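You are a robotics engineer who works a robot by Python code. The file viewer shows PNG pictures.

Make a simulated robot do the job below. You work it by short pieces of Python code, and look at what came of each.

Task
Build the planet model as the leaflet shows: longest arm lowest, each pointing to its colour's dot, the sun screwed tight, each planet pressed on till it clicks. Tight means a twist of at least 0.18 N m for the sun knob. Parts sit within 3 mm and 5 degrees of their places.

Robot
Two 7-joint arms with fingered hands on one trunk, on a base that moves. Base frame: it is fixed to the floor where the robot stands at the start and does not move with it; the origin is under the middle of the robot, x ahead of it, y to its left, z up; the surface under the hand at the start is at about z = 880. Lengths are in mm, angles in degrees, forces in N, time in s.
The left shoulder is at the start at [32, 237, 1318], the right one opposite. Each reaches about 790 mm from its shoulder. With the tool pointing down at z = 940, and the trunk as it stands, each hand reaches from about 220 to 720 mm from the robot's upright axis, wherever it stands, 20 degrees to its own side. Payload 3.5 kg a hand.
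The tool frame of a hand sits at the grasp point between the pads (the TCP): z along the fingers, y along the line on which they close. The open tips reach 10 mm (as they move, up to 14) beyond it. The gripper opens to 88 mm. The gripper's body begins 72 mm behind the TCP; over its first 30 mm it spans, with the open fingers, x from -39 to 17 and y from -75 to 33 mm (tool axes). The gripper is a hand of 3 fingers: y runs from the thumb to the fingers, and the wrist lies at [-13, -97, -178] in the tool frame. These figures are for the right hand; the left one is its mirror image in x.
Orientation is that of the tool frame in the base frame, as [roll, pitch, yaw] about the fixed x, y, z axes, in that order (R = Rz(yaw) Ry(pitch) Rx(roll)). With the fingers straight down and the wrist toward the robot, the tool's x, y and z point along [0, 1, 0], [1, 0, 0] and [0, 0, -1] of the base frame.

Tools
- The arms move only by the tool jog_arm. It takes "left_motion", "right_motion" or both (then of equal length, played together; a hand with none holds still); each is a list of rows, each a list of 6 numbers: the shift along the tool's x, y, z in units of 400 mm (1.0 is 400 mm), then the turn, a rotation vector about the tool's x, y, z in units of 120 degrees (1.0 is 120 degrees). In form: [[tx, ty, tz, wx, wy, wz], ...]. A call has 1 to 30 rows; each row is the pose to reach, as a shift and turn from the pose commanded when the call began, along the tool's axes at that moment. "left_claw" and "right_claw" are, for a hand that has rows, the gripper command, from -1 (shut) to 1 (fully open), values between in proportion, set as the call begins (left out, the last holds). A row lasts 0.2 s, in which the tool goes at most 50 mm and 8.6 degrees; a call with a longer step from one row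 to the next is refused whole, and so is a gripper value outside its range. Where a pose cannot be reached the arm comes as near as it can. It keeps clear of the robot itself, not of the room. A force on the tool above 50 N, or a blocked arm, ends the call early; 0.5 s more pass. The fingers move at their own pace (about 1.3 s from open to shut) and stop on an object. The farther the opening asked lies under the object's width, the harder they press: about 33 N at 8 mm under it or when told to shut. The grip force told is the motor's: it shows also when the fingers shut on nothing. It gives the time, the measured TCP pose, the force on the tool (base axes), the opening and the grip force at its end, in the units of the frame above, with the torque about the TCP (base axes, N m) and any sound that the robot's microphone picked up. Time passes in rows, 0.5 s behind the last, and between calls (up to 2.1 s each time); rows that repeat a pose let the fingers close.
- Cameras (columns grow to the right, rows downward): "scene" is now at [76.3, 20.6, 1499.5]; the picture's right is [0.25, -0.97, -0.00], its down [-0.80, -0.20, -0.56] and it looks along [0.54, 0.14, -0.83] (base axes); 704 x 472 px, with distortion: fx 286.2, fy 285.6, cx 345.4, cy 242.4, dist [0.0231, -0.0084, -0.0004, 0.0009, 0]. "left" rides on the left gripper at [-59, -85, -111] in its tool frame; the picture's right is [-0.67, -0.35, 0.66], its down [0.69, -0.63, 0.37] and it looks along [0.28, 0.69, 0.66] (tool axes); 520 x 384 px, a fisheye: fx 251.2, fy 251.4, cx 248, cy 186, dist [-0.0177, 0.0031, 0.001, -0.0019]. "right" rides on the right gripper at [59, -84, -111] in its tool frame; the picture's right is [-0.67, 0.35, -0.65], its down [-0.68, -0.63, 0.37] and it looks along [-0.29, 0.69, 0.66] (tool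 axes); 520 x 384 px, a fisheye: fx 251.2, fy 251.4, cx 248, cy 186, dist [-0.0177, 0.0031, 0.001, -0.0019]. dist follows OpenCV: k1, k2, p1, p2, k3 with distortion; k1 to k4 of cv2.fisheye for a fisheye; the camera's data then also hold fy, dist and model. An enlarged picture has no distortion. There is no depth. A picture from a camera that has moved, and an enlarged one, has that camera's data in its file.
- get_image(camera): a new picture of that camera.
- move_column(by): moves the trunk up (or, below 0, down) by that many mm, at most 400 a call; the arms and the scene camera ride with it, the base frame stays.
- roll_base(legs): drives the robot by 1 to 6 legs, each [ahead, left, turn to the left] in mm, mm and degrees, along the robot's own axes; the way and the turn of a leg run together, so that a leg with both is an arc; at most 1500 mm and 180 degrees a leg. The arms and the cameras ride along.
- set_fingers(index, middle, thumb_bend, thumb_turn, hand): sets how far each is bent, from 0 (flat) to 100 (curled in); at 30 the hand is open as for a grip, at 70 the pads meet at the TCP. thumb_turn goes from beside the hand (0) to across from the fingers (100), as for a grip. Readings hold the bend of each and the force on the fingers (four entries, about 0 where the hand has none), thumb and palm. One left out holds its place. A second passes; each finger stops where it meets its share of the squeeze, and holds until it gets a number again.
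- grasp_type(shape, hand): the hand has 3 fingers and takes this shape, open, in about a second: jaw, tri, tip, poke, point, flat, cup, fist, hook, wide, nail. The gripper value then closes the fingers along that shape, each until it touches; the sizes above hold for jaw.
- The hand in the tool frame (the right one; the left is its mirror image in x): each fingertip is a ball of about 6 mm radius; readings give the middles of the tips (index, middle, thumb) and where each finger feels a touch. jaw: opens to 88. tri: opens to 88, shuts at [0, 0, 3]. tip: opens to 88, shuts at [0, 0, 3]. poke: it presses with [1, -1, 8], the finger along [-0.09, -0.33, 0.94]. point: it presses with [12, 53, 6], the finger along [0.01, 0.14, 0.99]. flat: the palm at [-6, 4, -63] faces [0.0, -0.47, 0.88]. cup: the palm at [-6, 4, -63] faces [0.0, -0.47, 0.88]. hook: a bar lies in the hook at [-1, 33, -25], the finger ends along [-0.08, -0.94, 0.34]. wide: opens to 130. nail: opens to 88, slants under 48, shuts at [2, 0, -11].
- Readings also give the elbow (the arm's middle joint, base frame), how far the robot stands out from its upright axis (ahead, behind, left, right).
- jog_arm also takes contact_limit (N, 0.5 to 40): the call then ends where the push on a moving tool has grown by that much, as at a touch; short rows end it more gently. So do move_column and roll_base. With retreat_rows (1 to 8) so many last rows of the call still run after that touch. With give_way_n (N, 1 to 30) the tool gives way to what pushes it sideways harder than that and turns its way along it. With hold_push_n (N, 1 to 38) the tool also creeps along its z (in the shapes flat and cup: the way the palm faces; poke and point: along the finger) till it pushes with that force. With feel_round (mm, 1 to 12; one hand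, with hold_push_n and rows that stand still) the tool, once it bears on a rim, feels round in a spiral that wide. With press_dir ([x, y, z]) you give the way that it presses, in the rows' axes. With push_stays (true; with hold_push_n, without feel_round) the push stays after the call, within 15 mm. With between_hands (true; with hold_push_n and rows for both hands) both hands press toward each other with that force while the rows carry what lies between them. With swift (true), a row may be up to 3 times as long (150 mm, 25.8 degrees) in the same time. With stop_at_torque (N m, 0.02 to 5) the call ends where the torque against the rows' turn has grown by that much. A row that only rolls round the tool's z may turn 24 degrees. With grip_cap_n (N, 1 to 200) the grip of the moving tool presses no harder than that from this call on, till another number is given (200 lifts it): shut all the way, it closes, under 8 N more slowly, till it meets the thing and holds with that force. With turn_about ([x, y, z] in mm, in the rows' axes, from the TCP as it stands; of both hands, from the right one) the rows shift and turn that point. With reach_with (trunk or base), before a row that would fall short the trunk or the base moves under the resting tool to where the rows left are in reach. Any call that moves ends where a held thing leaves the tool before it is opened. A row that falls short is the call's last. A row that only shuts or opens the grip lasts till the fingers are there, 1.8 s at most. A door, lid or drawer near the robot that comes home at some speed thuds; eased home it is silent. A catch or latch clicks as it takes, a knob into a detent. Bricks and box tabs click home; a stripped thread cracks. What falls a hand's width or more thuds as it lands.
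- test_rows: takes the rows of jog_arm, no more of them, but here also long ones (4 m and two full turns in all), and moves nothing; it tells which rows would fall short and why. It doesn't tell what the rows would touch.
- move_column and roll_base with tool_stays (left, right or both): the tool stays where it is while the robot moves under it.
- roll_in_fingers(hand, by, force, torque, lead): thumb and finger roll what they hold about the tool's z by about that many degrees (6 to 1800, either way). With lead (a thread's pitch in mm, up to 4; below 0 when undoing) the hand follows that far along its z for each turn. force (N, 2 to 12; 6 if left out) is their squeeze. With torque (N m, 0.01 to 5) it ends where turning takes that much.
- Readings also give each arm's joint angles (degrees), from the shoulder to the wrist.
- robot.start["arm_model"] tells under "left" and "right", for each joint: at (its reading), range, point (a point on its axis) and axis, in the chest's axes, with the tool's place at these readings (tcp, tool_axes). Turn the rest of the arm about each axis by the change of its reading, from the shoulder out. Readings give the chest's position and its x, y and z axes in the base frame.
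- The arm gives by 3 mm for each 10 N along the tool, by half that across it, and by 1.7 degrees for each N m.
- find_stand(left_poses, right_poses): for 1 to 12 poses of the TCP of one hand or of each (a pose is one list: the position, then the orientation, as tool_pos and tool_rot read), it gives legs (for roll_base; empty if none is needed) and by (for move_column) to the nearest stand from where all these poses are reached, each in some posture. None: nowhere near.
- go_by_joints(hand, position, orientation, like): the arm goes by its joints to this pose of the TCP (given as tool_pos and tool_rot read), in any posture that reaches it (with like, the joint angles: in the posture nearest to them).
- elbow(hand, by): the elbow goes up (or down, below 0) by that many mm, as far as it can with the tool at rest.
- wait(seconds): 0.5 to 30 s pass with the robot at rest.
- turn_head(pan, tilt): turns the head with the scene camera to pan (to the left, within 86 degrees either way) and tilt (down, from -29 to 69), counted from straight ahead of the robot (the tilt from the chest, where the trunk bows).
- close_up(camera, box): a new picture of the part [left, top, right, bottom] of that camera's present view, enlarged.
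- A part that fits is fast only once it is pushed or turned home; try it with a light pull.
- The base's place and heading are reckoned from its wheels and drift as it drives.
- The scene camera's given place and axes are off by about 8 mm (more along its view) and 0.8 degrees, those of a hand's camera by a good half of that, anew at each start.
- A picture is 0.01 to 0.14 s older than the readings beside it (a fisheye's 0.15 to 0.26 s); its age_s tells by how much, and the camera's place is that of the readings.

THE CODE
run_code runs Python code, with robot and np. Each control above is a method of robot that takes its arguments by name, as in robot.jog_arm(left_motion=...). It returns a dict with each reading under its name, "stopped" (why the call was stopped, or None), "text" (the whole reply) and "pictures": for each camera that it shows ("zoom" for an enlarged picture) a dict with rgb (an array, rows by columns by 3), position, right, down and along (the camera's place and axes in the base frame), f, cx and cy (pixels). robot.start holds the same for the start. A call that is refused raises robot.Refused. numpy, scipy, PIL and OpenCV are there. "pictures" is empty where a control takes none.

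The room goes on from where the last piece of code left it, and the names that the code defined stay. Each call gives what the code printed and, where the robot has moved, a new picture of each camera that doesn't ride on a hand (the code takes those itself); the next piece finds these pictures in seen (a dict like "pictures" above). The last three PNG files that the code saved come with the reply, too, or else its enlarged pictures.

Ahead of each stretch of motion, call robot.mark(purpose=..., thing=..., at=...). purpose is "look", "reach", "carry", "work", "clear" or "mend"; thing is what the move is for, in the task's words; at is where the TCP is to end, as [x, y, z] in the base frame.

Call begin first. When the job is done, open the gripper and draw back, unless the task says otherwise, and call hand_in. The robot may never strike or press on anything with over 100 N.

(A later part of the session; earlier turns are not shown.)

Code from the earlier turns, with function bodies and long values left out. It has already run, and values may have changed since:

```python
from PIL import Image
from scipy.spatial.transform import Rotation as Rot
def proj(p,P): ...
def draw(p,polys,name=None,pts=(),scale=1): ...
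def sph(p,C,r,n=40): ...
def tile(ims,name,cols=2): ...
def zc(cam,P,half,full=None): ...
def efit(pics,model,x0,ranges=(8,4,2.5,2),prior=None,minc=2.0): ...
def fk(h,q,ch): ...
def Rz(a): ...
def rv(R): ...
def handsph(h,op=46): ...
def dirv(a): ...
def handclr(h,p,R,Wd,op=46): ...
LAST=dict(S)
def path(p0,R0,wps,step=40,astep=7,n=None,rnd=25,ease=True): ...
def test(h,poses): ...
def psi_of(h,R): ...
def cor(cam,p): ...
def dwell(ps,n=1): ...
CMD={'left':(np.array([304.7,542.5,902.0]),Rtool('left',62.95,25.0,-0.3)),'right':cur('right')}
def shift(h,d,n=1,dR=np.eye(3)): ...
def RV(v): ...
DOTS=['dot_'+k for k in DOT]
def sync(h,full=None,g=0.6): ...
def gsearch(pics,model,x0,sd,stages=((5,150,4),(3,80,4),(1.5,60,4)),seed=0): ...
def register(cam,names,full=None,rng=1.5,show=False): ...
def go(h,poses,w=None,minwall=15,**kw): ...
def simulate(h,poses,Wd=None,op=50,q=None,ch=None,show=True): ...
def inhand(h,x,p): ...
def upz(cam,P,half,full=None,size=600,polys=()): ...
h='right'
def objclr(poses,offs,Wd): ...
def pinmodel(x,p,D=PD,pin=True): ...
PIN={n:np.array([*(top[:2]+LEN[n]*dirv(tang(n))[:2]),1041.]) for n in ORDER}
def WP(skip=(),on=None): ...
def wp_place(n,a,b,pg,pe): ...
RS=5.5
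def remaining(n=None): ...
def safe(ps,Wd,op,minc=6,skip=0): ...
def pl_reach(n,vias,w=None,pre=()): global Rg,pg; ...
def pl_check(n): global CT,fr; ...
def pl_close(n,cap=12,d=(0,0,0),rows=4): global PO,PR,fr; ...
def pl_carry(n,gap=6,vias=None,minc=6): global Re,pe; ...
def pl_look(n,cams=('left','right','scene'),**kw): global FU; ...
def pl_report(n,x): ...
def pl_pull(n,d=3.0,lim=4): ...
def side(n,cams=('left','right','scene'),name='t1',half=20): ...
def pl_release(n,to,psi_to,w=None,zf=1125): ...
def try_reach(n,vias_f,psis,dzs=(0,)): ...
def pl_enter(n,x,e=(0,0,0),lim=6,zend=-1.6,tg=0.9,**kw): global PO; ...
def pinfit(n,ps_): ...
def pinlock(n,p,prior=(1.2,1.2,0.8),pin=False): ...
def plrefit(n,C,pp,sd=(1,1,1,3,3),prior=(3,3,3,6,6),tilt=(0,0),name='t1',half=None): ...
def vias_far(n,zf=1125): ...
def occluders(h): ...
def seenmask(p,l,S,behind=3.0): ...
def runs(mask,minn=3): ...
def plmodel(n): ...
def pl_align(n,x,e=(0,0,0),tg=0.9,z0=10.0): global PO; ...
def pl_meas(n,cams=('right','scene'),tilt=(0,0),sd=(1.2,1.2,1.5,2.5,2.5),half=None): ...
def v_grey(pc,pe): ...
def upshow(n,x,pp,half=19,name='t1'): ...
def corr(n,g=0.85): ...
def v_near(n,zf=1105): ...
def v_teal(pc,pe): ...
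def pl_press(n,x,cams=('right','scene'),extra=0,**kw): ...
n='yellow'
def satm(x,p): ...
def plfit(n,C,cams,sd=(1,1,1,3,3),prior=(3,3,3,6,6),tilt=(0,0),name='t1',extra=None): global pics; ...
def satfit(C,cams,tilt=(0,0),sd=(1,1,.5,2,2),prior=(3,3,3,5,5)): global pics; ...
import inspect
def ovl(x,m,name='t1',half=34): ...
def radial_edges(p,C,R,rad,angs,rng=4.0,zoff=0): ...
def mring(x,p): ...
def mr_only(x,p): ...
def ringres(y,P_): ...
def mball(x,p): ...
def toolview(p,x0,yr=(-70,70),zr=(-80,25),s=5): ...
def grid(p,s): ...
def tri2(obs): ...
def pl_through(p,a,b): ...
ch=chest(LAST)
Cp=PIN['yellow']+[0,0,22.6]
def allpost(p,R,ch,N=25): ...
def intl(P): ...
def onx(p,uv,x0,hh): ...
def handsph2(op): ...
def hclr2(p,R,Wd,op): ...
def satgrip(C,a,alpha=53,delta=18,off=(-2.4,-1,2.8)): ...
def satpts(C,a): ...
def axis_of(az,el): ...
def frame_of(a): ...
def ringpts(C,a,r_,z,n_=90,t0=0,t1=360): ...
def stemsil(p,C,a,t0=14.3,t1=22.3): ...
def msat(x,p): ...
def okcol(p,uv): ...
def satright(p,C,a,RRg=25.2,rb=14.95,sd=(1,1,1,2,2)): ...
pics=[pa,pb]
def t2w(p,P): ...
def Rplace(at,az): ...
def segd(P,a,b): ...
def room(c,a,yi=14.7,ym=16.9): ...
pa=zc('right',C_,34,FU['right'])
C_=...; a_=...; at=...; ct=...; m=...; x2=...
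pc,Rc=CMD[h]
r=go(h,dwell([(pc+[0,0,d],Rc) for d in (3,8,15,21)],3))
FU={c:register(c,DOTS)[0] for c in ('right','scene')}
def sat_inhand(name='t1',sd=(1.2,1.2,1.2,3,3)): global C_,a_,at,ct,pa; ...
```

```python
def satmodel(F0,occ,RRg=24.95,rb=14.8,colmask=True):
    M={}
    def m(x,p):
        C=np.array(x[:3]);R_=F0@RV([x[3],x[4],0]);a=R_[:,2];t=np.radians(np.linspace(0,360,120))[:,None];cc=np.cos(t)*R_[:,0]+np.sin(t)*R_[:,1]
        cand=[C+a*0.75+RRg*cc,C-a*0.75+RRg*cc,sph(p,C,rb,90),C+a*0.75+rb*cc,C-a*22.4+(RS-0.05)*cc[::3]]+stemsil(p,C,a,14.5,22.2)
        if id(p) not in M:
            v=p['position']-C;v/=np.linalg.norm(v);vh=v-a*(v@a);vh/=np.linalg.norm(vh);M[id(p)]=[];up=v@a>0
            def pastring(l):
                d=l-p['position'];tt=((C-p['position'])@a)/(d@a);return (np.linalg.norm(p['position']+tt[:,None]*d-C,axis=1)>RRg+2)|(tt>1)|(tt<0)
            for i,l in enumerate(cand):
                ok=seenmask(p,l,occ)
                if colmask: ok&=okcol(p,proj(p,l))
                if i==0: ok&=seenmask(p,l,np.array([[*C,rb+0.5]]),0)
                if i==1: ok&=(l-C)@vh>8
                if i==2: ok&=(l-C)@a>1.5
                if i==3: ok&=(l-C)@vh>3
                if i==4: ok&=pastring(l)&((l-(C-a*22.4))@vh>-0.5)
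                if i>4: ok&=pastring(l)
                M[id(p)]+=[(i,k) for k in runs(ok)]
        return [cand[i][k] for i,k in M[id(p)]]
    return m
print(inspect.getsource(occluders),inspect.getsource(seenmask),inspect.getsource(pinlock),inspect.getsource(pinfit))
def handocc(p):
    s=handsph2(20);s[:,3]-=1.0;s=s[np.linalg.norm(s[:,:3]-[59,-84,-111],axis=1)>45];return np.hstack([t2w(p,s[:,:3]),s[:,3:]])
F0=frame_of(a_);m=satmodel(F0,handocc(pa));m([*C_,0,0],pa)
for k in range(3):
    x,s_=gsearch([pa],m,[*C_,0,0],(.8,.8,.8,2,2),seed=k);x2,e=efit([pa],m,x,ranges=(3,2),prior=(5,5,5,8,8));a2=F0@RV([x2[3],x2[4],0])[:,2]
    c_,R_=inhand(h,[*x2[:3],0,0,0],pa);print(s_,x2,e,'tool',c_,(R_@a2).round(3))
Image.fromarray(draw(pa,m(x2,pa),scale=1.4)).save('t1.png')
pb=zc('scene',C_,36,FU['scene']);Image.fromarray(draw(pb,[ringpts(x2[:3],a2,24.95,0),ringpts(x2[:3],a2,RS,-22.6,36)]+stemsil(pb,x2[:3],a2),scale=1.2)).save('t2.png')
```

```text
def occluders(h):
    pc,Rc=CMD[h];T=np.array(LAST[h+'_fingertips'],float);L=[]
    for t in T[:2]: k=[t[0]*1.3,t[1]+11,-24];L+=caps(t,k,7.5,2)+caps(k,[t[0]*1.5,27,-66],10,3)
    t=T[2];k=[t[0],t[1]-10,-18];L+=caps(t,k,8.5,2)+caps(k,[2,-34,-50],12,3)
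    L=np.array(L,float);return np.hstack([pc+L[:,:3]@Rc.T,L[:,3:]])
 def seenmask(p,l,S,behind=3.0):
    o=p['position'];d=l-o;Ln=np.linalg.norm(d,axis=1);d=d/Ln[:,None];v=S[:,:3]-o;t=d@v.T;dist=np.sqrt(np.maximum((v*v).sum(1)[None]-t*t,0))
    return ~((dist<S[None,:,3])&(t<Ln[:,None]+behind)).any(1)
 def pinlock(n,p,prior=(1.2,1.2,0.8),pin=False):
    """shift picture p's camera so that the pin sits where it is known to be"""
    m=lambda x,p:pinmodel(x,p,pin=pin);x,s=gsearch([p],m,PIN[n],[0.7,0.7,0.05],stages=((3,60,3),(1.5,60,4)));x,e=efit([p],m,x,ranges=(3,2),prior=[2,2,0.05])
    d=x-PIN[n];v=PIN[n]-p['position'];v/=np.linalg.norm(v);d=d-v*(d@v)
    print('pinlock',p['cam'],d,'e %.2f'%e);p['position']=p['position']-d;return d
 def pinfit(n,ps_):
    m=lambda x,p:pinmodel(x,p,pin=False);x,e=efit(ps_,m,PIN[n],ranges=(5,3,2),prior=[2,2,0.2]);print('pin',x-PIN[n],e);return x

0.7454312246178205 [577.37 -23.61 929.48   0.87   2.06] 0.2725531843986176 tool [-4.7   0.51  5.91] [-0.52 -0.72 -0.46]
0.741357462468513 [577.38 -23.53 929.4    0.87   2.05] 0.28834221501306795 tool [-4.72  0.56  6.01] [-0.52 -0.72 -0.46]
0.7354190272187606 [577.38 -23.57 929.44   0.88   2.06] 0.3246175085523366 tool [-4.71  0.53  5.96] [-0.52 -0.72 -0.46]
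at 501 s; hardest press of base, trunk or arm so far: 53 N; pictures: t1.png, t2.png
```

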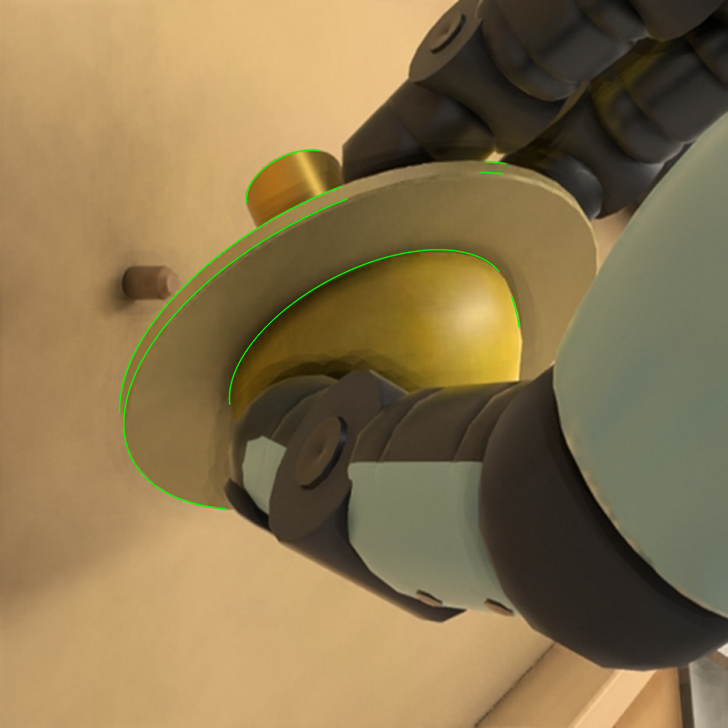

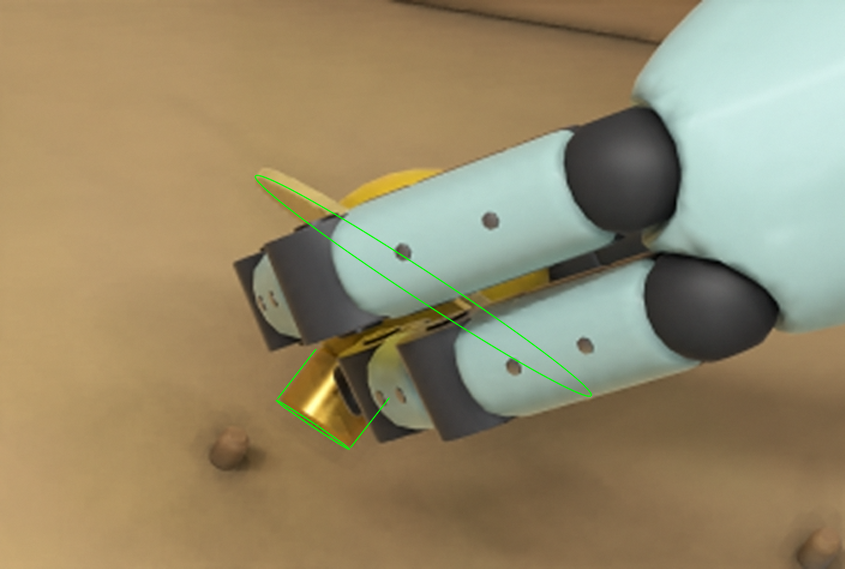

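```python
ct=np.array([-4.5,0.5,5.9]);at=np.array([-0.51,-0.72,-0.47]);at/=np.linalg.norm(at);PO=ct.copy()
pc,Rc=CMD[h]
def heldpts(): return satpts(ct,at)
def satcarry(az,gap=6,zf=1128):
    Re=Rplace(at,az);v=rv(Re@Rc.T);Ri=lambda t:Rot.from_rotvec(v*t).as_matrix()@Rc
    pe=PIN['yellow']+[0,0,8+gap+22.6]-Re@ct
    wps=[(np.array([566,-18,1040.]),Ri(0.12)),(np.array([556,70,zf]),Ri(0.45)),(np.array([*(pe[:2]+[0,-22]),zf]),Ri(0.97)),(pe+[0,0,3],Re)]
    return path(pc,Rc,wps,astep=8,rnd=32,step=32)+[(pe,Re)],np.degrees(np.linalg.norm(v))
Wd=WP(['yellow']);Wn=Wd[np.linalg.norm(Wd[:,:2]-Cp[:2],axis=1)>8]
for az in (150,160,170,180):
    ps,an=satcarry(az);print(az,'turn',an,len(ps));q,o=simulate(h,ps,Wd,op=20)
    print('  hand',np.array([hclr2(p,R,Wn,20)[0] for p,R in ps]).round());print('  held',objclr(ps,heldpts(),Wd).round())
    p,R=ps[-1];S=handsph2(20);S=np.hstack([p+S[:,:3]@R.T,S[:,3:]]);P=fk(h,q,ch)[2];S=np.vstack([S,[[*(P[3]+t*(P[5]-P[3])),50] for t in np.linspace(0,1,8)],[[*(P[1]+t*(P[3]-P[1])),60] for t in np.linspace(0,1,8)]])
    sc=cor('scene',FU['scene']);print('  scene sees',seenmask(sc,np.array([PIN['yellow']+[0,0,z] for z in (0,8,14)]+[PIN['yellow']+[0,0,36.6]+24*dirv(t) for t in range(0,360,45)]),S,0).astype(int))
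    print('  ',test(h,ps)['text'][:120].replace('\n',' '))
```

```text
150 turn 58.472091125426545 21
sim right 21 rows err 0.0 margin 15 elbowwall 60 clr 7 q [ 81.  -8. -67.  56.  64. -94. -18.] elbow [ 327.   36. 1248.]
  hand [ 84.  98. 102.  94.  88.  78.  60.  45.  41.  44.  41.  51.  43.  34.  37.  50.  60.  58.  56.  55.  52.]
  held [106. 104. 102. 100.  93.  78.  59.  45.  41.  36.  32.  42.  42.  30.  31.  43.  51.  35.  19.   7.   4.]
  scene sees [0 0 0 0 0 0 0 0 0 0 0]
test: every row is in reach
right fingertips at the last pose, as now bent (base frame): [[544.0, 294.0, 1064.0], [553.0, 303.0, 1069.0], [548.0, 275.0, 1090.0]]
   every row is in reach right fingertips at the last pose, as now bent (base frame): [[544.0, 294.0, 1064.0], [553.0, 303.
160 turn 54.95152152219244 21
sim right 21 rows err 0.3 margin 20 elbowwall 61 clr 7 q [ 76.  -3. -64.  64.  62. -92. -28.] elbow [ 334.   10. 1232.]
  hand [ 84.  98. 102.  95.  88.  79.  61.  46.  42.  44.  42.  51.  42.  34.  37.  49.  56.  51.  47.  47.  46.]
  held [106. 104. 102. 100.  93.  78.  58.  45.  41.  37.  32.  42.  42.  30.  31.  43.  51.  35.  19.   7.   4.]
  scene sees [0 0 0 0 0 0 0 0 0 0 0]
test: every row is in reach
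right fingertips at the last pose, as now bent (base frame): [[543.0, 292.0, 1064.0], [550.0, 303.0, 1069.0], [550.0, 274.0, 1090.0]]
   every row is in reach right fingertips at the last pose, as now bent (base frame): [[543.0, 292.0, 1064.0], [550.0, 303.
170 turn 52.97156929646393 20
sim right 20 rows err 0.2 margin 23 elbowwall 62 clr 7 q [ 72.  -0. -61.  70.  61. -89. -41.] elbow [ 335.  -11. 1216.]
  hand [ 84. 100. 102.  94.  88.  74.  55.  43.  44.  42.  46.  47.  36.  35.  45.  52.  45.  39.  37.  36.]
  held [106. 104. 102.  99.  89.  71.  52.  41.  39.  33.  37.  49.  32.  30.  40.  52.  36.  19.   7.   4.]
  scene sees [0 0 0 0 0 0 0 0 0 0 0]
test: every row is in reach
right fingertips at the last pose, as now bent (base frame): [[542.0, 291.0, 1064.0], [547.0, 302.0, 1069.0], [552.0, 274.0, 1090.0]]
   every row is in reach right fingertips at the last pose, as now bent (base frame): [[542.0, 291.0, 1064.0], [547.0, 302.
180 turn 52.70704583383899 20
sim right 20 rows err 0.2 margin 25 elbowwall 63 clr 7 q [ 68.   2. -57.  74.  61. -86. -54.] elbow [ 334.  -29. 1201.]
  hand [ 84. 100. 102.  94.  88.  75.  55.  44.  45.  43.  45.  49.  36.  34.  44.  49.  40.  32.  27.  26.]
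  held [106. 104. 102.  99.  89.  71.  52.  41.  40.  34.  37.  49.  33.  30.  40.  52.  36.  19.   7.   4.]
  scene sees [0 0 0 0 0 0 0 0 0 0 0]
test: every row is in reach
right fingertips at the last pose, as now bent (base frame): [[542.0, 289.0, 1064.0], [545.0, 301.0, 1069.0], [555.0, 274.0, 1090.0]]
   every row is in reach right fingertips at the last pose, as now bent (base frame): [[542.0, 289.0, 1064.0], [545.0, 301.
at 501 s; hardest press of base, trunk or arm so far: 53 N; pictures: scene
```

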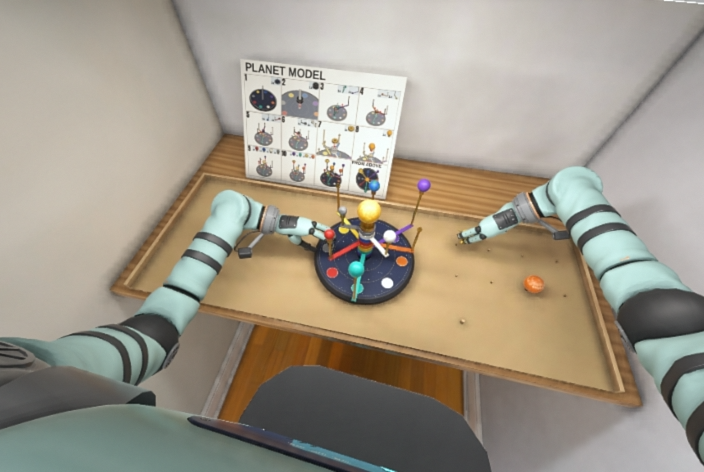

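```python
ps,an=satcarry(170);pe,Re=ps[-1];cpos=pe+Re@np.array([59,-84,-111.]);d=cpos-(PIN['yellow']+[0,0,10]);print('right cam',cpos,'az',np.degrees(np.arctan2(d[1],d[0])),'el',np.degrees(np.arcsin(d[2]/np.linalg.norm(d))))
FU['left']=register('left',DOTS)[0];lf=cor('left',FU['left']);print(lf['position'])
Image.fromarray(draw(lf,[],pts=[PIN['yellow'],PIN['yellow']+[0,0,36],PIN['orange']],scale=1.6)).save('t1.png')
```

```text
right cam [ 448.23  204.93 1161.92] az -141.16508319182893 el 39.448923801926036
reg left world [ 0.23 -1.17 -1.35] [ 0.04  0.06 -0.1 ] 5 max 1.7
[379.77 415.41 982.87]
at 501 s; hardest press of base, trunk or arm so far: 53 N; pictures: t1.png
```

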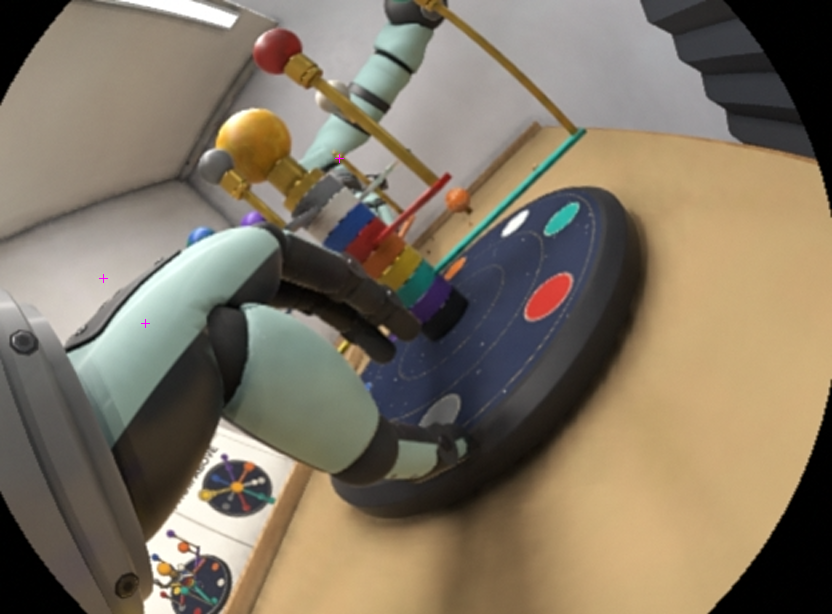

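```python
def WPn(skip=()):
    Wd=WP(skip);k=len(handsph('left',38));return Wd[:-k]
WL=WPn(['yellow']);pL,RL=CMD['left'];print(psi_of('left',RL))
best=[]
for azc in (125,135):
  for dist in (200,230):
    for zc_ in (1020,1045):
      for dpsi in (0,-10):
        cam=np.array([*(PIN['yellow'][:2]+dist*dirv(azc)[:2]),zc_]);Rn=Rz((azc-180+dpsi)-psi_of('left',RL)[0])@RL;pn=cam-Rn@np.array([-59,-85,-111.])
        psl=path(pL,RL,[(pL+48*dirv(100)+[0,0,22],RL),(pn,Rn)],astep=8,rnd=25)
        q,o=simulate('left',psl,WL,op=38,show=False)
        S=handsph2(38);S[:,0]*=-1;S=S[np.linalg.norm(S[:,:3]-[-59,-84,-111],axis=1)>45];S=np.hstack([pn+S[:,:3]@Rn.T,S[:,3:]+4])
        T_=np.array([PIN['yellow']+[0,0,z] for z in (0,8,14)]+[PIN['yellow']+[0,0,36.6]+25*dirv(t) for t in range(0,360,45)])
        vis=seenmask({'position':cam},T_,np.vstack([S,WL[np.linalg.norm(WL[:,:2]-Cp[:2],axis=1)>8]]),0)
        dv=Rn.T@(PIN['yellow']+[0,0,12]-cam);dv/=np.linalg.norm(dv)
        SR_=handsph2(20);SR_=np.hstack([pe+SR_[:,:3]@Re.T,SR_[:,3:]])
        print(azc,dist,zc_,dpsi,pn.round(),'err %.1f margin %.0f wall %.0f clr %.0f'%(o[:,0].max(),o[:,1].min(),o[:,2].min(),o[:,3].min()),'vis',vis.sum(),'off %.0f'%np.degrees(np.arccos(dv@[0.28,0.69,0.66])),'right hand %.0f'%handclr('left',pn,Rn,SR_,38))
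```

```text
[-79.95   0.17  33.99]
125 200 1020 0 [562. 378. 975.] err 0.3 margin 37 wall 163 clr 43 vis 11 off 26 right hand 64
125 200 1020 -10 [547. 357. 975.] err 0.3 margin 37 wall 162 clr 32 vis 11 off 21 right hand 45
125 200 1045 0 [ 562.  378. 1000.] err 0.0 margin 37 wall 162 clr 43 vis 11 off 21 right hand 52
125 200 1045 -10 [ 547.  357. 1000.] err 0.3 margin 37 wall 163 clr 32 vis 10 off 15 right hand 32
125 230 1020 0 [545. 402. 975.] err 0.3 margin 37 wall 162 clr 43 vis 11 off 25 right hand 79
125 230 1020 -10 [530. 382. 975.] err 0.2 margin 37 wall 162 clr 44 vis 11 off 20 right hand 60
125 230 1045 0 [ 545.  402. 1000.] err 0.0 margin 37 wall 159 clr 43 vis 11 off 21 right hand 66
125 230 1045 -10 [ 530.  382. 1000.] err 0.0 margin 37 wall 159 clr 44 vis 10 off 14 right hand 44
135 200 1020 0 [546. 378. 975.] err 0.0 margin 38 wall 163 clr 42 vis 11 off 26 right hand 57
135 200 1020 -10 [535. 355. 975.] err 0.0 margin 37 wall 163 clr 32 vis 11 off 21 right hand 39
135 200 1045 0 [ 546.  378. 1000.] err 0.0 margin 38 wall 162 clr 42 vis 11 off 21 right hand 47
135 200 1045 -10 [ 535.  355. 1000.] err 0.0 margin 37 wall 162 clr 32 vis 10 off 15 right hand 25
135 230 1020 0 [525. 399. 975.] err 0.0 margin 38 wall 161 clr 42 vis 11 off 25 right hand 72
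135 230 1020 -10 [514. 376. 975.] err 0.0 margin 37 wall 162 clr 43 vis 11 off 20 right hand 55
135 230 1045 0 [ 525.  399. 1000.] err 0.0 margin 38 wall 160 clr 42 vis 11 off 21 right hand 59
135 230 1045 -10 [ 514.  376. 1000.] err 0.0 margin 37 wall 161 clr 43 vis 10 off 14 right hand 38
at 501 s; hardest press of base, trunk or arm so far: 53 N; pictures: none, as the robot has not moved
```

```python
azc=130;cam=np.array([*(PIN['yellow'][:2]+228*dirv(azc)[:2]),1032.]);Rn=Rz((azc-180)-psi_of('left',RL)[0])@RL;pn=cam-Rn@np.array([-59,-85,-111.])
psl=path(pL,RL,[(pL+48*dirv(100)+[0,0,20],RL),(pn,Rn)],astep=7,rnd=25,step=28)
q,o=simulate('left',psl,WL,op=38);print(o[:,3].round());t=test('left',psl);assert 'every row' in t['text']
print([np.round(p) for p,R in psl[:3]])
robot.mark(purpose='look',thing='yellow planet pin',at=[float(v) for v in pn.round()])
r=go('left',dwell(psl),contact_limit=None) if False else go('left',dwell(psl))
FU={c:register(c,DOTS)[0] for c in ('left','right','scene')}
Image.fromarray(draw(cor('left',FU['left']),[],pts=[PIN['yellow']],scale=1.6)).save('t2.png')
print(r['right_fingertips'],r.get('right_touch'),r['right_finger forces'])
sat_inhand()
```

```text
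sim left 8 rows err 0.2 margin 38 elbowwall 161 clr 40 q [ 14.  24.  10.  84. 105. -75. -45.] elbow [ 148.  500. 1052.]
[40. 51. 66. 70. 67. 68. 72. 77.]
test: every row is in reach
left fingertips at the last pose, as now bent (base frame): [[546.0, 379.0, 997.0], [557.0, 388.0, 998.0], [523.0, 415.0, 969.0]]
[array([455., 314., 939.]), array([452., 333., 947.]), array([455., 352., 956.])]
t=503.6 left [536.8 400.2 986.8] psi/tilt/pitch [-50.03   0.12  34.  ] F [0.6, -0.9, 0.1] T [0.0, 0.04, 0.01] w 37.4 g 0.1 stop: None
   q [13.9, 24.9, 8.8, 84.7, 105.5, -74.4, -45.5] elbow [145.8, 504.1, 1056.9] wall 167
   meas-cmd [ 0.78  0.65 -0.53] [ 0.02 -0.04 -0.  ] ff [0.0, 0.0, 0.0, 0.1, 0.1, 0.0]
reg left world [-0.5   0.34  0.75] [-0.07  0.   -0.06] 7 max 0.6
reg right world [ 0.25 -0.59 -1.43] [-0.08 -0.01  0.07] 4 max 0.6
reg scene world [-0.07 -0.12  0.01] [-0.01  0.02  0.01] 6 max 0.3
[[5.2, 14.7, 3.8], [-8.7, 16.8, 3.0], [-0.5, -16.7, 2.4]] [[2.8, 10.4, 3.9], [-6.4, 13.2, 4.6], [0.0, -13.1, 4.2]] [3.5, 2.8, 0.0, 0.0, 5.1, 0.0]
C [577.41 -23.82 928.9 ] axis [ 0.67 -0.42  0.62] e 0.33 | tool [-4.19  0.53  5.69] [-0.5  -0.72 -0.49] alpha 60.9
C [578.1  -23.   928.55] axis [ 0.69 -0.4   0.6 ] e 0.32 | tool [-5.    0.71  6.45] [-0.52 -0.72 -0.46] alpha 62.4
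at 504 s; hardest press of base, trunk or arm so far: 53 N; pictures: scene, t2.png, t1.png
```

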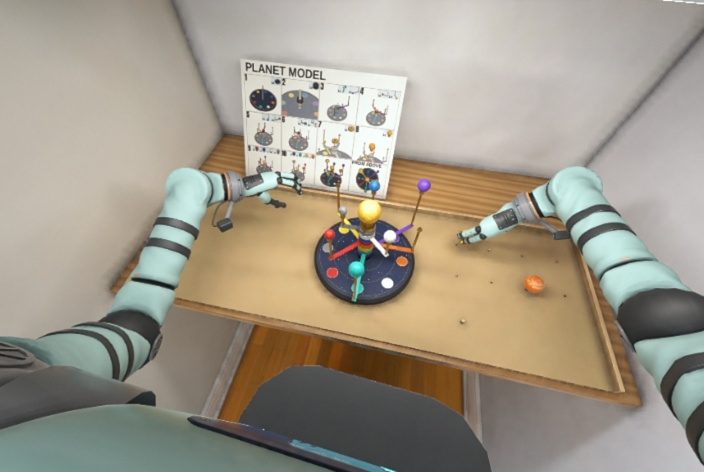

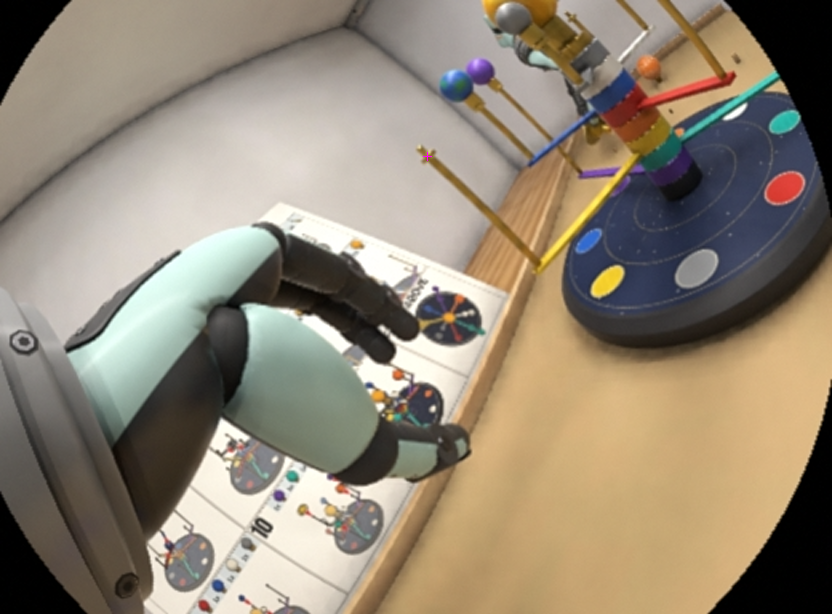

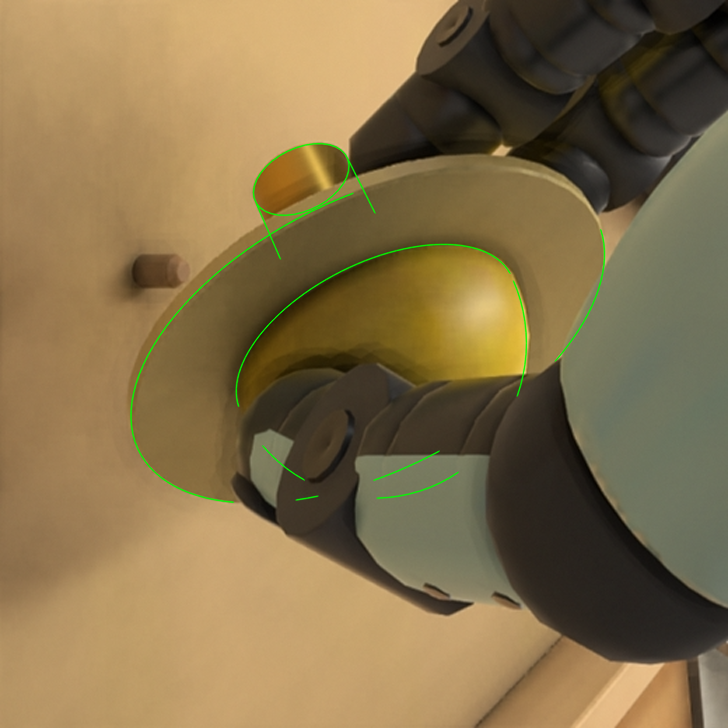

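```python
pp=[zc(c,PIN['yellow']+[0,0,2],14,FU[c]) for c in ('left','scene')]
xp=pinfit('yellow',pp)
ct=np.array([-4.6,0.55,6.0]);at=np.array([-0.515,-0.72,-0.465]);at/=np.linalg.norm(at);PO=ct.copy()
sync('right',FU['right'],0.3);pc,Rc=CMD[h]
ps,an=satcarry(168,gap=6);Wd=WP(['yellow']);Wn=Wd[np.linalg.norm(Wd[:,:2]-Cp[:2],axis=1)>8]
hc=np.array([hclr2(p,R,Wn,20)[0] for p,R in ps]);oc=objclr(ps,heldpts(),Wd);print(hc.round(),oc.round())
assert safe(ps,Wd,20,minc=4) and hc.min()>20 and oc[:-3].min()>15
robot.mark(purpose='carry',thing='yellow planet',at=[float(v) for v in (ps[-1][0]-[0,0,14]).round()])
r=go(h,dwell(ps));print(r['right_fingertips'],r.get('right_touch'))
FU={c:register(c,DOTS)[0] for c in ('left','right')}
tile([upz(c,PIN[n]+[0,0,22],36,FU[c],700)[0] for c in ('left','right')],'t1',2)
```

```text
pin [ 0.03 -0.56  0.32] 0.18405167867098415
sync right cam [-0.5   0.97 -0.93] tool [0.83 0.28 1.35] rot [ 0.02  0.   -0.08]
[ 84. 100. 102.  94.  87.  74.  55.  43.  44.  42.  46.  47.  36.  35.  45.  52.  46.  41.  39.  38.] [105. 104. 101.  99.  89.  71.  52.  41.  39.  33.  37.  49.  32.  30.  40.  52.  36.  19.   7.   4.]
sim right 20 rows err 0.3 margin 22 elbowwall 62 clr 7 q [ 73.  -1. -62.  70.  60. -90. -38.] elbow [ 335.   -8. 1218.]
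  plain: err 0.2 margin 22 wall [105.  94.  84.  74.  65.  62.  64.  69.  79.  96. 120. 145. 173. 200. 228. 251. 264. 272. 279. 279.] [ 72.  -1. -62.  69.  60. -90. -38.]
  clr [ 84. 100. 102.  95.  88.  74.  54.  42.  42.  40.  43.  50.  35.  33.  44.  55.  38.  21.  10.   7.]
test: every row is in reach
right fingertips at the last pose, as now bent (base frame): [[542.0, 291.0, 1064.0], [547.0, 302.0, 1069.0], [551.0, 274.0, 1090.0]]
t=508.1 right [ 548.   285.6 1078.9] psi/tilt/pitch [111.25 -47.73 -45.57] F [-0.1, 0.5, -0.6] T [-0.02, -0.02, -0.01] w 18.3 g 7.3 stop: None
   q [72.2, -0.1, -61.1, 70.5, 60.4, -89.9, -37.6] elbow [334.3, -9.0, 1217.8] wall 278
   meas-cmd [ 2.67 -0.52 -0.41] [0.41 0.3  0.08] ff [3.1, 2.6, 0.0, 0.0, 5.2, 0.1]
[[5.6, 14.9, 3.2], [-8.7, 15.7, 3.5], [0.5, -16.0, 2.6]] [[2.8, 10.6, 3.5], [-7.4, 12.9, 4.9], [-0.4, -12.3, 5.2]]
reg left world [-0.89 -0.12  0.53] [-0.07  0.07 -0.01] 6 max 1.9
reg right world [ 0.51 -1.    0.83] [-0.1  -0.29 -0.05] 2 max 0.3
at 508 s; hardest press of base, trunk or arm so far: 53 N; pictures: scene, t1.png
```

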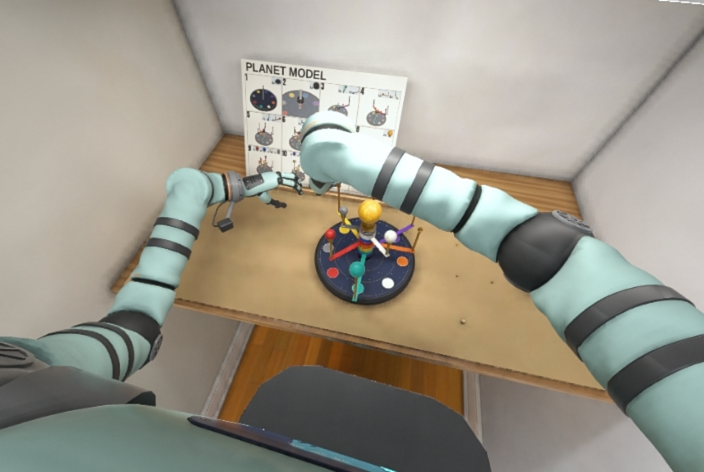

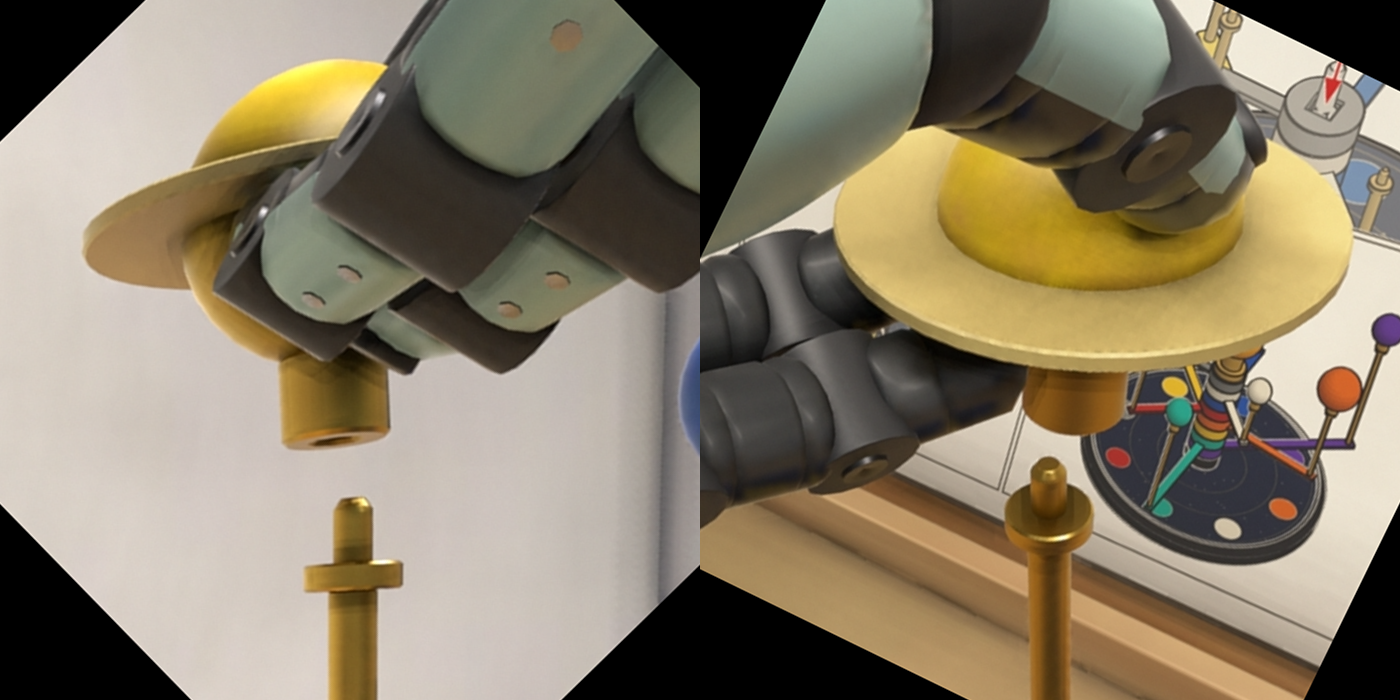

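```python
PIN['yellow']=PIN['yellow']+np.array([0.0,-0.3,0.1])
def satmodel2(occ):
    M={};RRg=24.95;rb=14.8
    def m(x,p):
        C=np.array(x[:3]);R_=RV([x[3],x[4],0]);a=R_[:,2];t=np.radians(np.linspace(0,360,120))[:,None];cc=np.cos(t)*R_[:,0]+np.sin(t)*R_[:,1]
        sg=1 if p['cam']!='left' else -1
        cand=[C+sg*a*0.75+RRg*cc,C-sg*a*0.75+RRg*cc,sph(p,C,rb,90),C+sg*a*0.75+rb*cc,C-a*22.5+(RS-0.03)*cc[::3]]+stemsil(p,C,a,15.5,22.2)
        if id(p) not in M:
            v=p['position']-C;v/=np.linalg.norm(v);vh=v-a*(v@a);vh/=np.linalg.norm(vh);M[id(p)]=[]
            def pastring(l):
                d=l-p['position'];tt=((C-p['position'])@a)/(d@a);return (np.linalg.norm(p['position']+tt[:,None]*d-C,axis=1)>RRg+2.5)|(tt>1)|(tt<0)
            for i,l in enumerate(cand):
                ok=okcol(p,proj(p,l))
                if i<4: ok&=seenmask(p,l,occ)
                if i==0: ok&=seenmask(p,l,np.array([[*C,rb+0.5]]),0)
                if i==1: ok&=(l-C)@vh>6
                if i==2: ok&=pastring(l)&((l-C)@a>-12)
                if i==3: ok&=((l-C)@vh>3)&(sg>0)
                if i==4: ok&=pastring(l)&(((l-(C-a*22.5))@vh>-0.3)|(sg<0))
                if i>4: ok&=pastring(l)
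                M[id(p)]+=[(i,k) for k in runs(ok)]
        return [cand[i][k] for i,k in M[id(p)]]
    return m
def sat_meas(C,tilt=(0,0),sd=(1.2,1.2,1,3,3),lock=True,g=0.3,new=True):
    global pics,FU
    if new: FU={c:register(c,DOTS)[0] for c in ('left','right')}
    if g: sync(h,FU[h],g)
    pics=[zc(c,C-[0,0,12],36,FU[c]) for c in ('left','right')]
    if lock:
        for p in pics: pinlock(n,p)
    pc,Rc=CMD[h];S=handsph2(19);S[:,3]-=1;S=S[np.linalg.norm(S[:,:3]-[59,-84,-111],axis=1)>45];occ=np.hstack([pc+S[:,:3]@Rc.T,S[:,3:]])
    x=[*C,*tilt]
    for k in range(2):
        m=satmodel2(occ)
        for p in pics: m(x,p)
        x,s_=max([gsearch(pics,m,x,sd if k==0 else (.4,.4,.4,1,1),seed=j) for j in range(2)],key=lambda a:a[1]);x,e=efit(pics,m,x,ranges=(3,2),prior=(3,3,3,6,6))
        a=RV([x[3],x[4],0])[:,2];print(x,'e %.2f'%e,'stem bottom - pin',x[:3]-a*22.6-PIN[n])
    for i,p in enumerate(pics): Image.fromarray(draw(p,m(x,p)+pinmodel(PIN[n],p),scale=1.6)).save('t%d.png'%(i+1))
    return x
x=sat_meas(PIN[n]+[2.3,-0.6,36.3],(-2,4),new=False)
```

```text
sync right cam [ 2.42 -0.5   0.53] tool [ 2.67 -0.52 -0.41] rot [ 0.2   0.27 -0.06]
pinlock left [-0.06 -0.04  0.5 ] e 0.15
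pinlock right [0.7  0.94 1.21] e 0.33
[ 556.44  286.69 1077.13    2.34    2.87] e 0.45 stem bottom - pin [ 2.92 -0.86 12.58]
[ 556.43  286.84 1077.04    2.6     3.18] e 0.43 stem bottom - pin [ 2.79 -0.6  12.5 ]
at 508 s; hardest press of base, trunk or arm so far: 53 N; pictures: t1.png, t2.png
```

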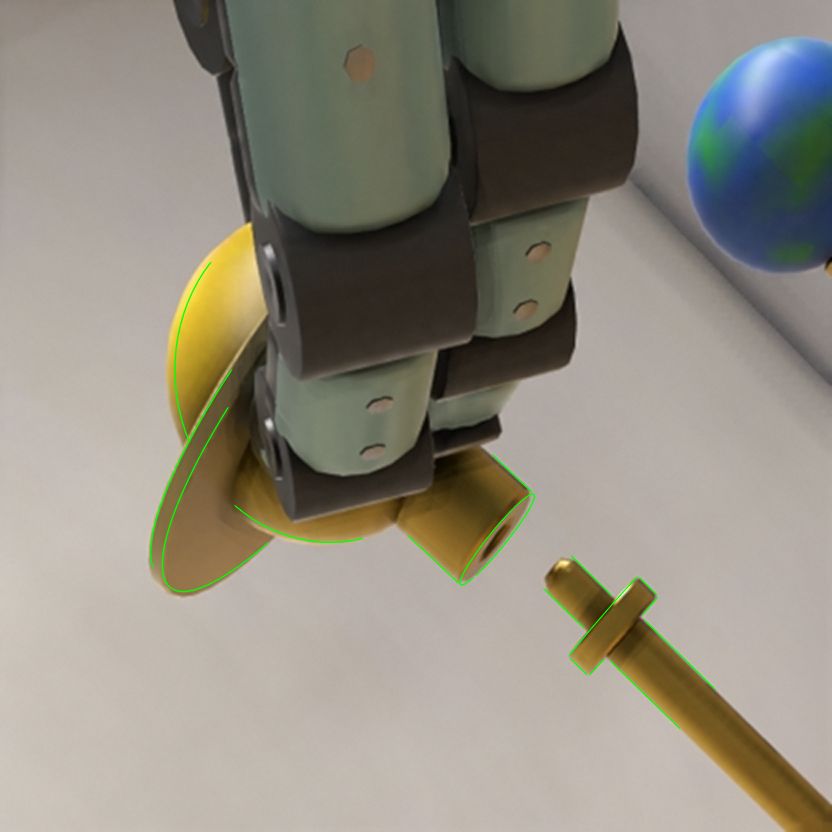

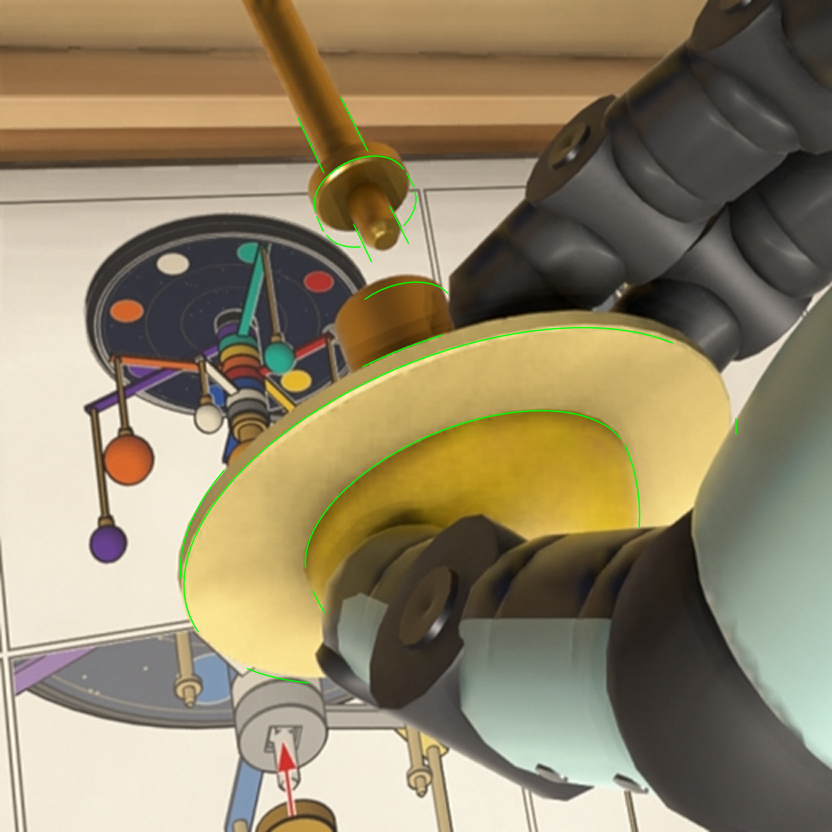

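```python
def rodlock(n,p):
    """lateral lock only, on the pin's and rod's side lines"""
    def m(x,p):
        v=x-p['position'];u=np.cross([0,0,1.],v);u/=np.linalg.norm(u);return [x+np.linspace(a,b,14)[:,None]*np.array([0,0,1.])+sg*u*r_ for sg in (1,-1) for a,b,r_ in ((-22,-8,2.5),)]
    x,e=efit([p],m,PIN[n],ranges=(7,4,2),prior=[2,2,0.01]);d=x-PIN[n];v=PIN[n]-p['position'];u=np.cross([0,0,1.],v);u/=np.linalg.norm(u);d=u*(d@u);print('rodlock',p['cam'],d,'e %.2f'%e);p['position']=p['position']-d
def sat_meas(C,tilt=(0,0),sd=(1.2,1.2,1,3,3),g=0.3,new=True):
    global pics,FU
    if new: FU={c:register(c,DOTS)[0] for c in ('left','right')}
    if g: sync(h,FU[h],g)
    pics=[zc(c,C-[0,0,16],38,FU[c]) for c in ('left','right')]
    pinlock(n,pics[0]);rodlock(n,pics[1])
    pc,Rc=CMD[h];S=handsph2(19);S[:,3]-=2;S=S[np.linalg.norm(S[:,:3]-[59,-84,-111],axis=1)>45];occ=np.hstack([pc+S[:,:3]@Rc.T,S[:,3:]])
    XS=[]
    for p in pics:
        x=[*C,*tilt]
        for k in range(2):
            m=satmodel2(occ);m(x,p)
            x,s_=max([gsearch([p],m,x,sd if k==0 else (.4,.4,.4,1,1),seed=j) for j in range(2)],key=lambda a:a[1]);x,e=efit([p],m,x,ranges=(3,2),prior=(3,3,3,6,6))
        a=RV([x[3],x[4],0])[:,2];B=x[:3]-a*22.6;v=PIN[n]-p['position'];u=np.cross(v,[0,0,1.]);u/=np.linalg.norm(u)
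        print(p['cam'],x,'e %.2f'%e,'B-pin',B-PIN[n],'lateral %.2f along'%((B-PIN[n])@u),u.round(2),'lean %.1f'%np.degrees(a@u));XS.append((x,B,u,a))
        Image.fromarray(draw(p,m(x,p)+pinmodel(PIN[n],p),scale=1.6)).save('t%d.png'%len(XS))
    U=np.array([v[2][:2] for v in XS]);d=np.linalg.solve(U,[(v[1]-PIN[n])@v[2] for v in XS]);ln=np.linalg.solve(U,[v[3]@v[2] for v in XS]);ln=0.5*ln+0.5*XS[1][3][:2]
    a=np.array([*ln,np.sqrt(1-ln@ln)]);B=np.array([*(PIN[n][:2]+d),XS[0][1][2]]);x=np.array([*(B+a*22.6),-np.degrees(ln[1]),np.degrees(ln[0])]);print('=> B-pin',B-PIN[n],'x',x);return x
x=sat_meas(np.array([556.8,287.2,1077.6]),(1.8,4.2),g=0,new=False)
```

```text
pinlock left [-0.07 -0.04  0.37] e 0.17
rodlock right [-0.18  0.25  0.  ] e 0.39
left [ 554.96  289.02 1077.16    4.04    4.92] e 0.48 B-pin [ 0.64  2.14 12.71] lateral -1.84 along [-0.78 -0.63  0.  ] lean -1.3
right [ 556.88  287.15 1078.27    1.5     3.51] e 0.32 B-pin [ 3.11 -0.73 13.72] lateral 2.43 along [ 0.59 -0.81  0.  ] lean 3.3
=> B-pin [ 3.02 -0.8  12.71] x [ 556.71  287.02 1077.25    1.65    3.31]
at 508 s; hardest press of base, trunk or arm so far: 53 N; pictures: t1.png, t2.png
```

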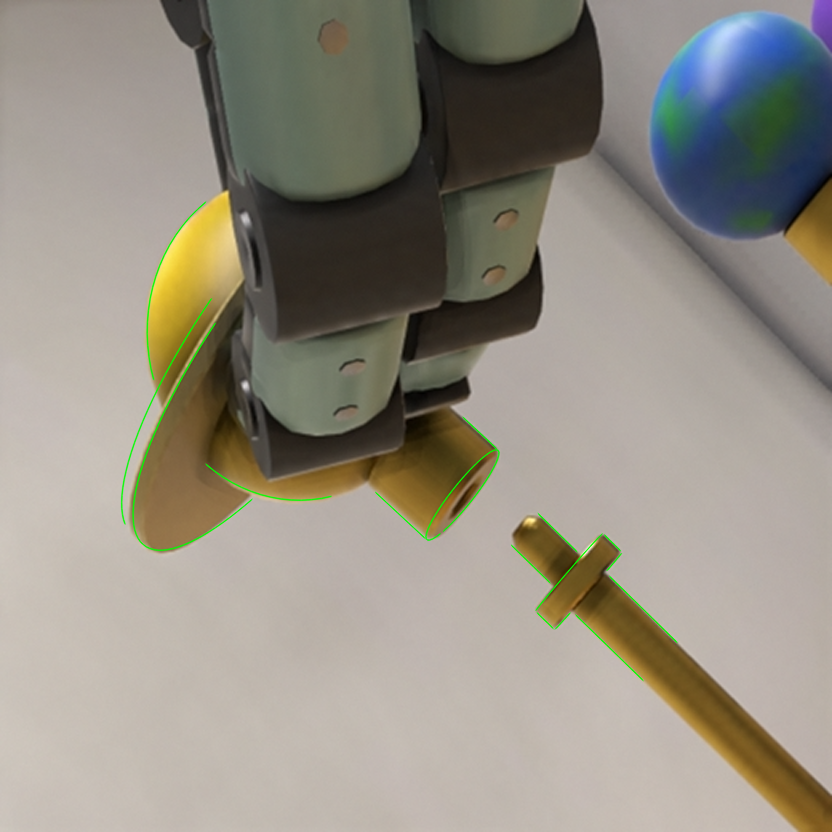

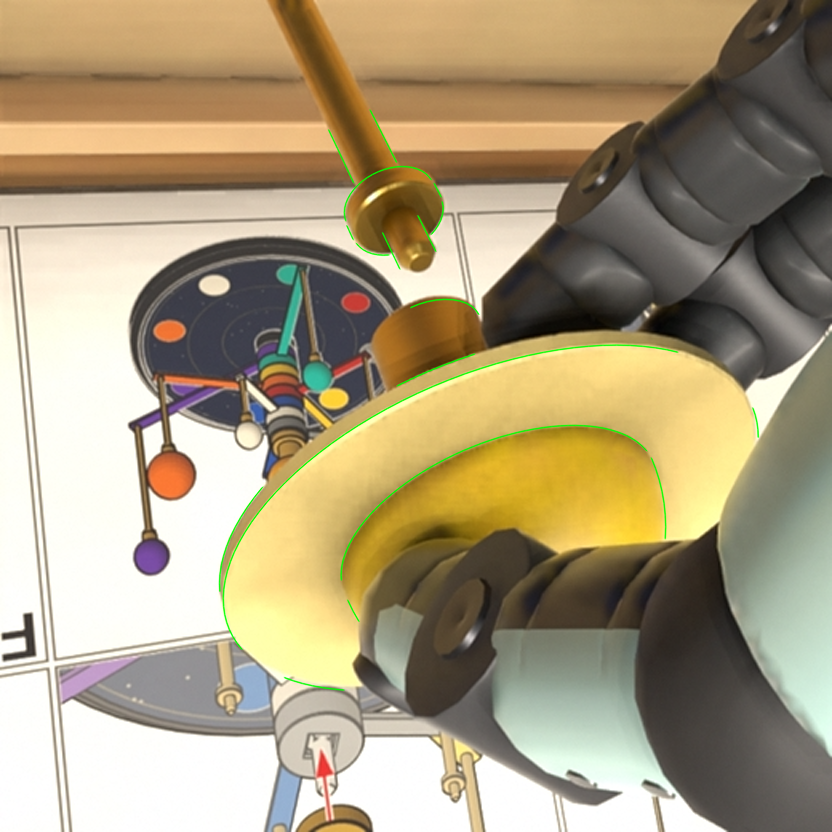

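```python
print('in hand',inhand(h,[556.88,287.15,1078.27,0,0,0],pics[1])[0])
x[2]+=0.2
pl_align(n,x,tg=1.0,z0=10.0)
pc,Rc=CMD[h];x=sat_meas(pc+Rc@PO,(0,0),sd=(.8,.8,.8,2,2));print(LAST['right_fingertips'],LAST.get('right_touch'))
tile([upz(c,PIN[n]+[0,0,14],24,FU[c],700)[0] for c in ('left','right')],'t3',2)
```

```text
in hand [-4.84  0.31  7.74]
t=509.7 right [ 544.9  287.4 1077.5] psi/tilt/pitch [108.18 -51.79 -48.61] F [0.2, 0.2, 0.2] T [-0.02, 0.01, -0.01] w 18.3 g 7.1 stop: None
   q [71.9, -0.6, -63.5, 71.6, 56.6, -90.7, -35.5] elbow [336.1, -7.9, 1214.8] wall 279
   meas-cmd [ 3.22 -0.07  1.6 ] [ 0.06 -0.09  0.02] ff [3.1, 2.6, 0.0, 0.0, 5.0, 0.0]
reg left world [-0.28 -0.74 -1.76] [-0.12 -0.04 -0.05] 7 max 0.7
reg right world [ 0.23 -0.65  0.08] [ 0.01 -0.14 -0.06] 3 max 0.2
sync right cam [ 2.49 -0.87  1.04] tool [ 3.22 -0.07  1.6 ] rot [ 0.05 -0.12 -0.01]
pinlock left [-0.1  -0.08  0.11] e 0.24
rodlock right [-0.01  0.02  0.  ] e 0.25
left [ 551.64  290.86 1074.95   -0.26    0.71] e 0.31 B-pin [-1.02  2.28 10.36] lateral -0.64 along [-0.78 -0.63  0.  ] lean -0.7
right [ 553.28  288.92 1075.8    -0.12    0.39] e 0.34 B-pin [ 0.75  0.4  11.21] lateral 0.07 along [ 0.54 -0.84  0.  ] lean 0.1
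=> B-pin [ 0.59  0.3  10.36] x [ 553.18  288.85 1074.95   -0.21    0.53]
[[5.6, 14.9, 3.2], [-8.7, 15.7, 3.5], [0.5, -16.0, 2.6]] [[2.8, 11.3, 3.9], [-8.6, 12.2, 5.3], [-0.1, -11.9, 4.4]]
at 510 s; hardest press of base, trunk or arm so far: 53 N; pictures: scene, t1.png, t2.png, t3.png
```

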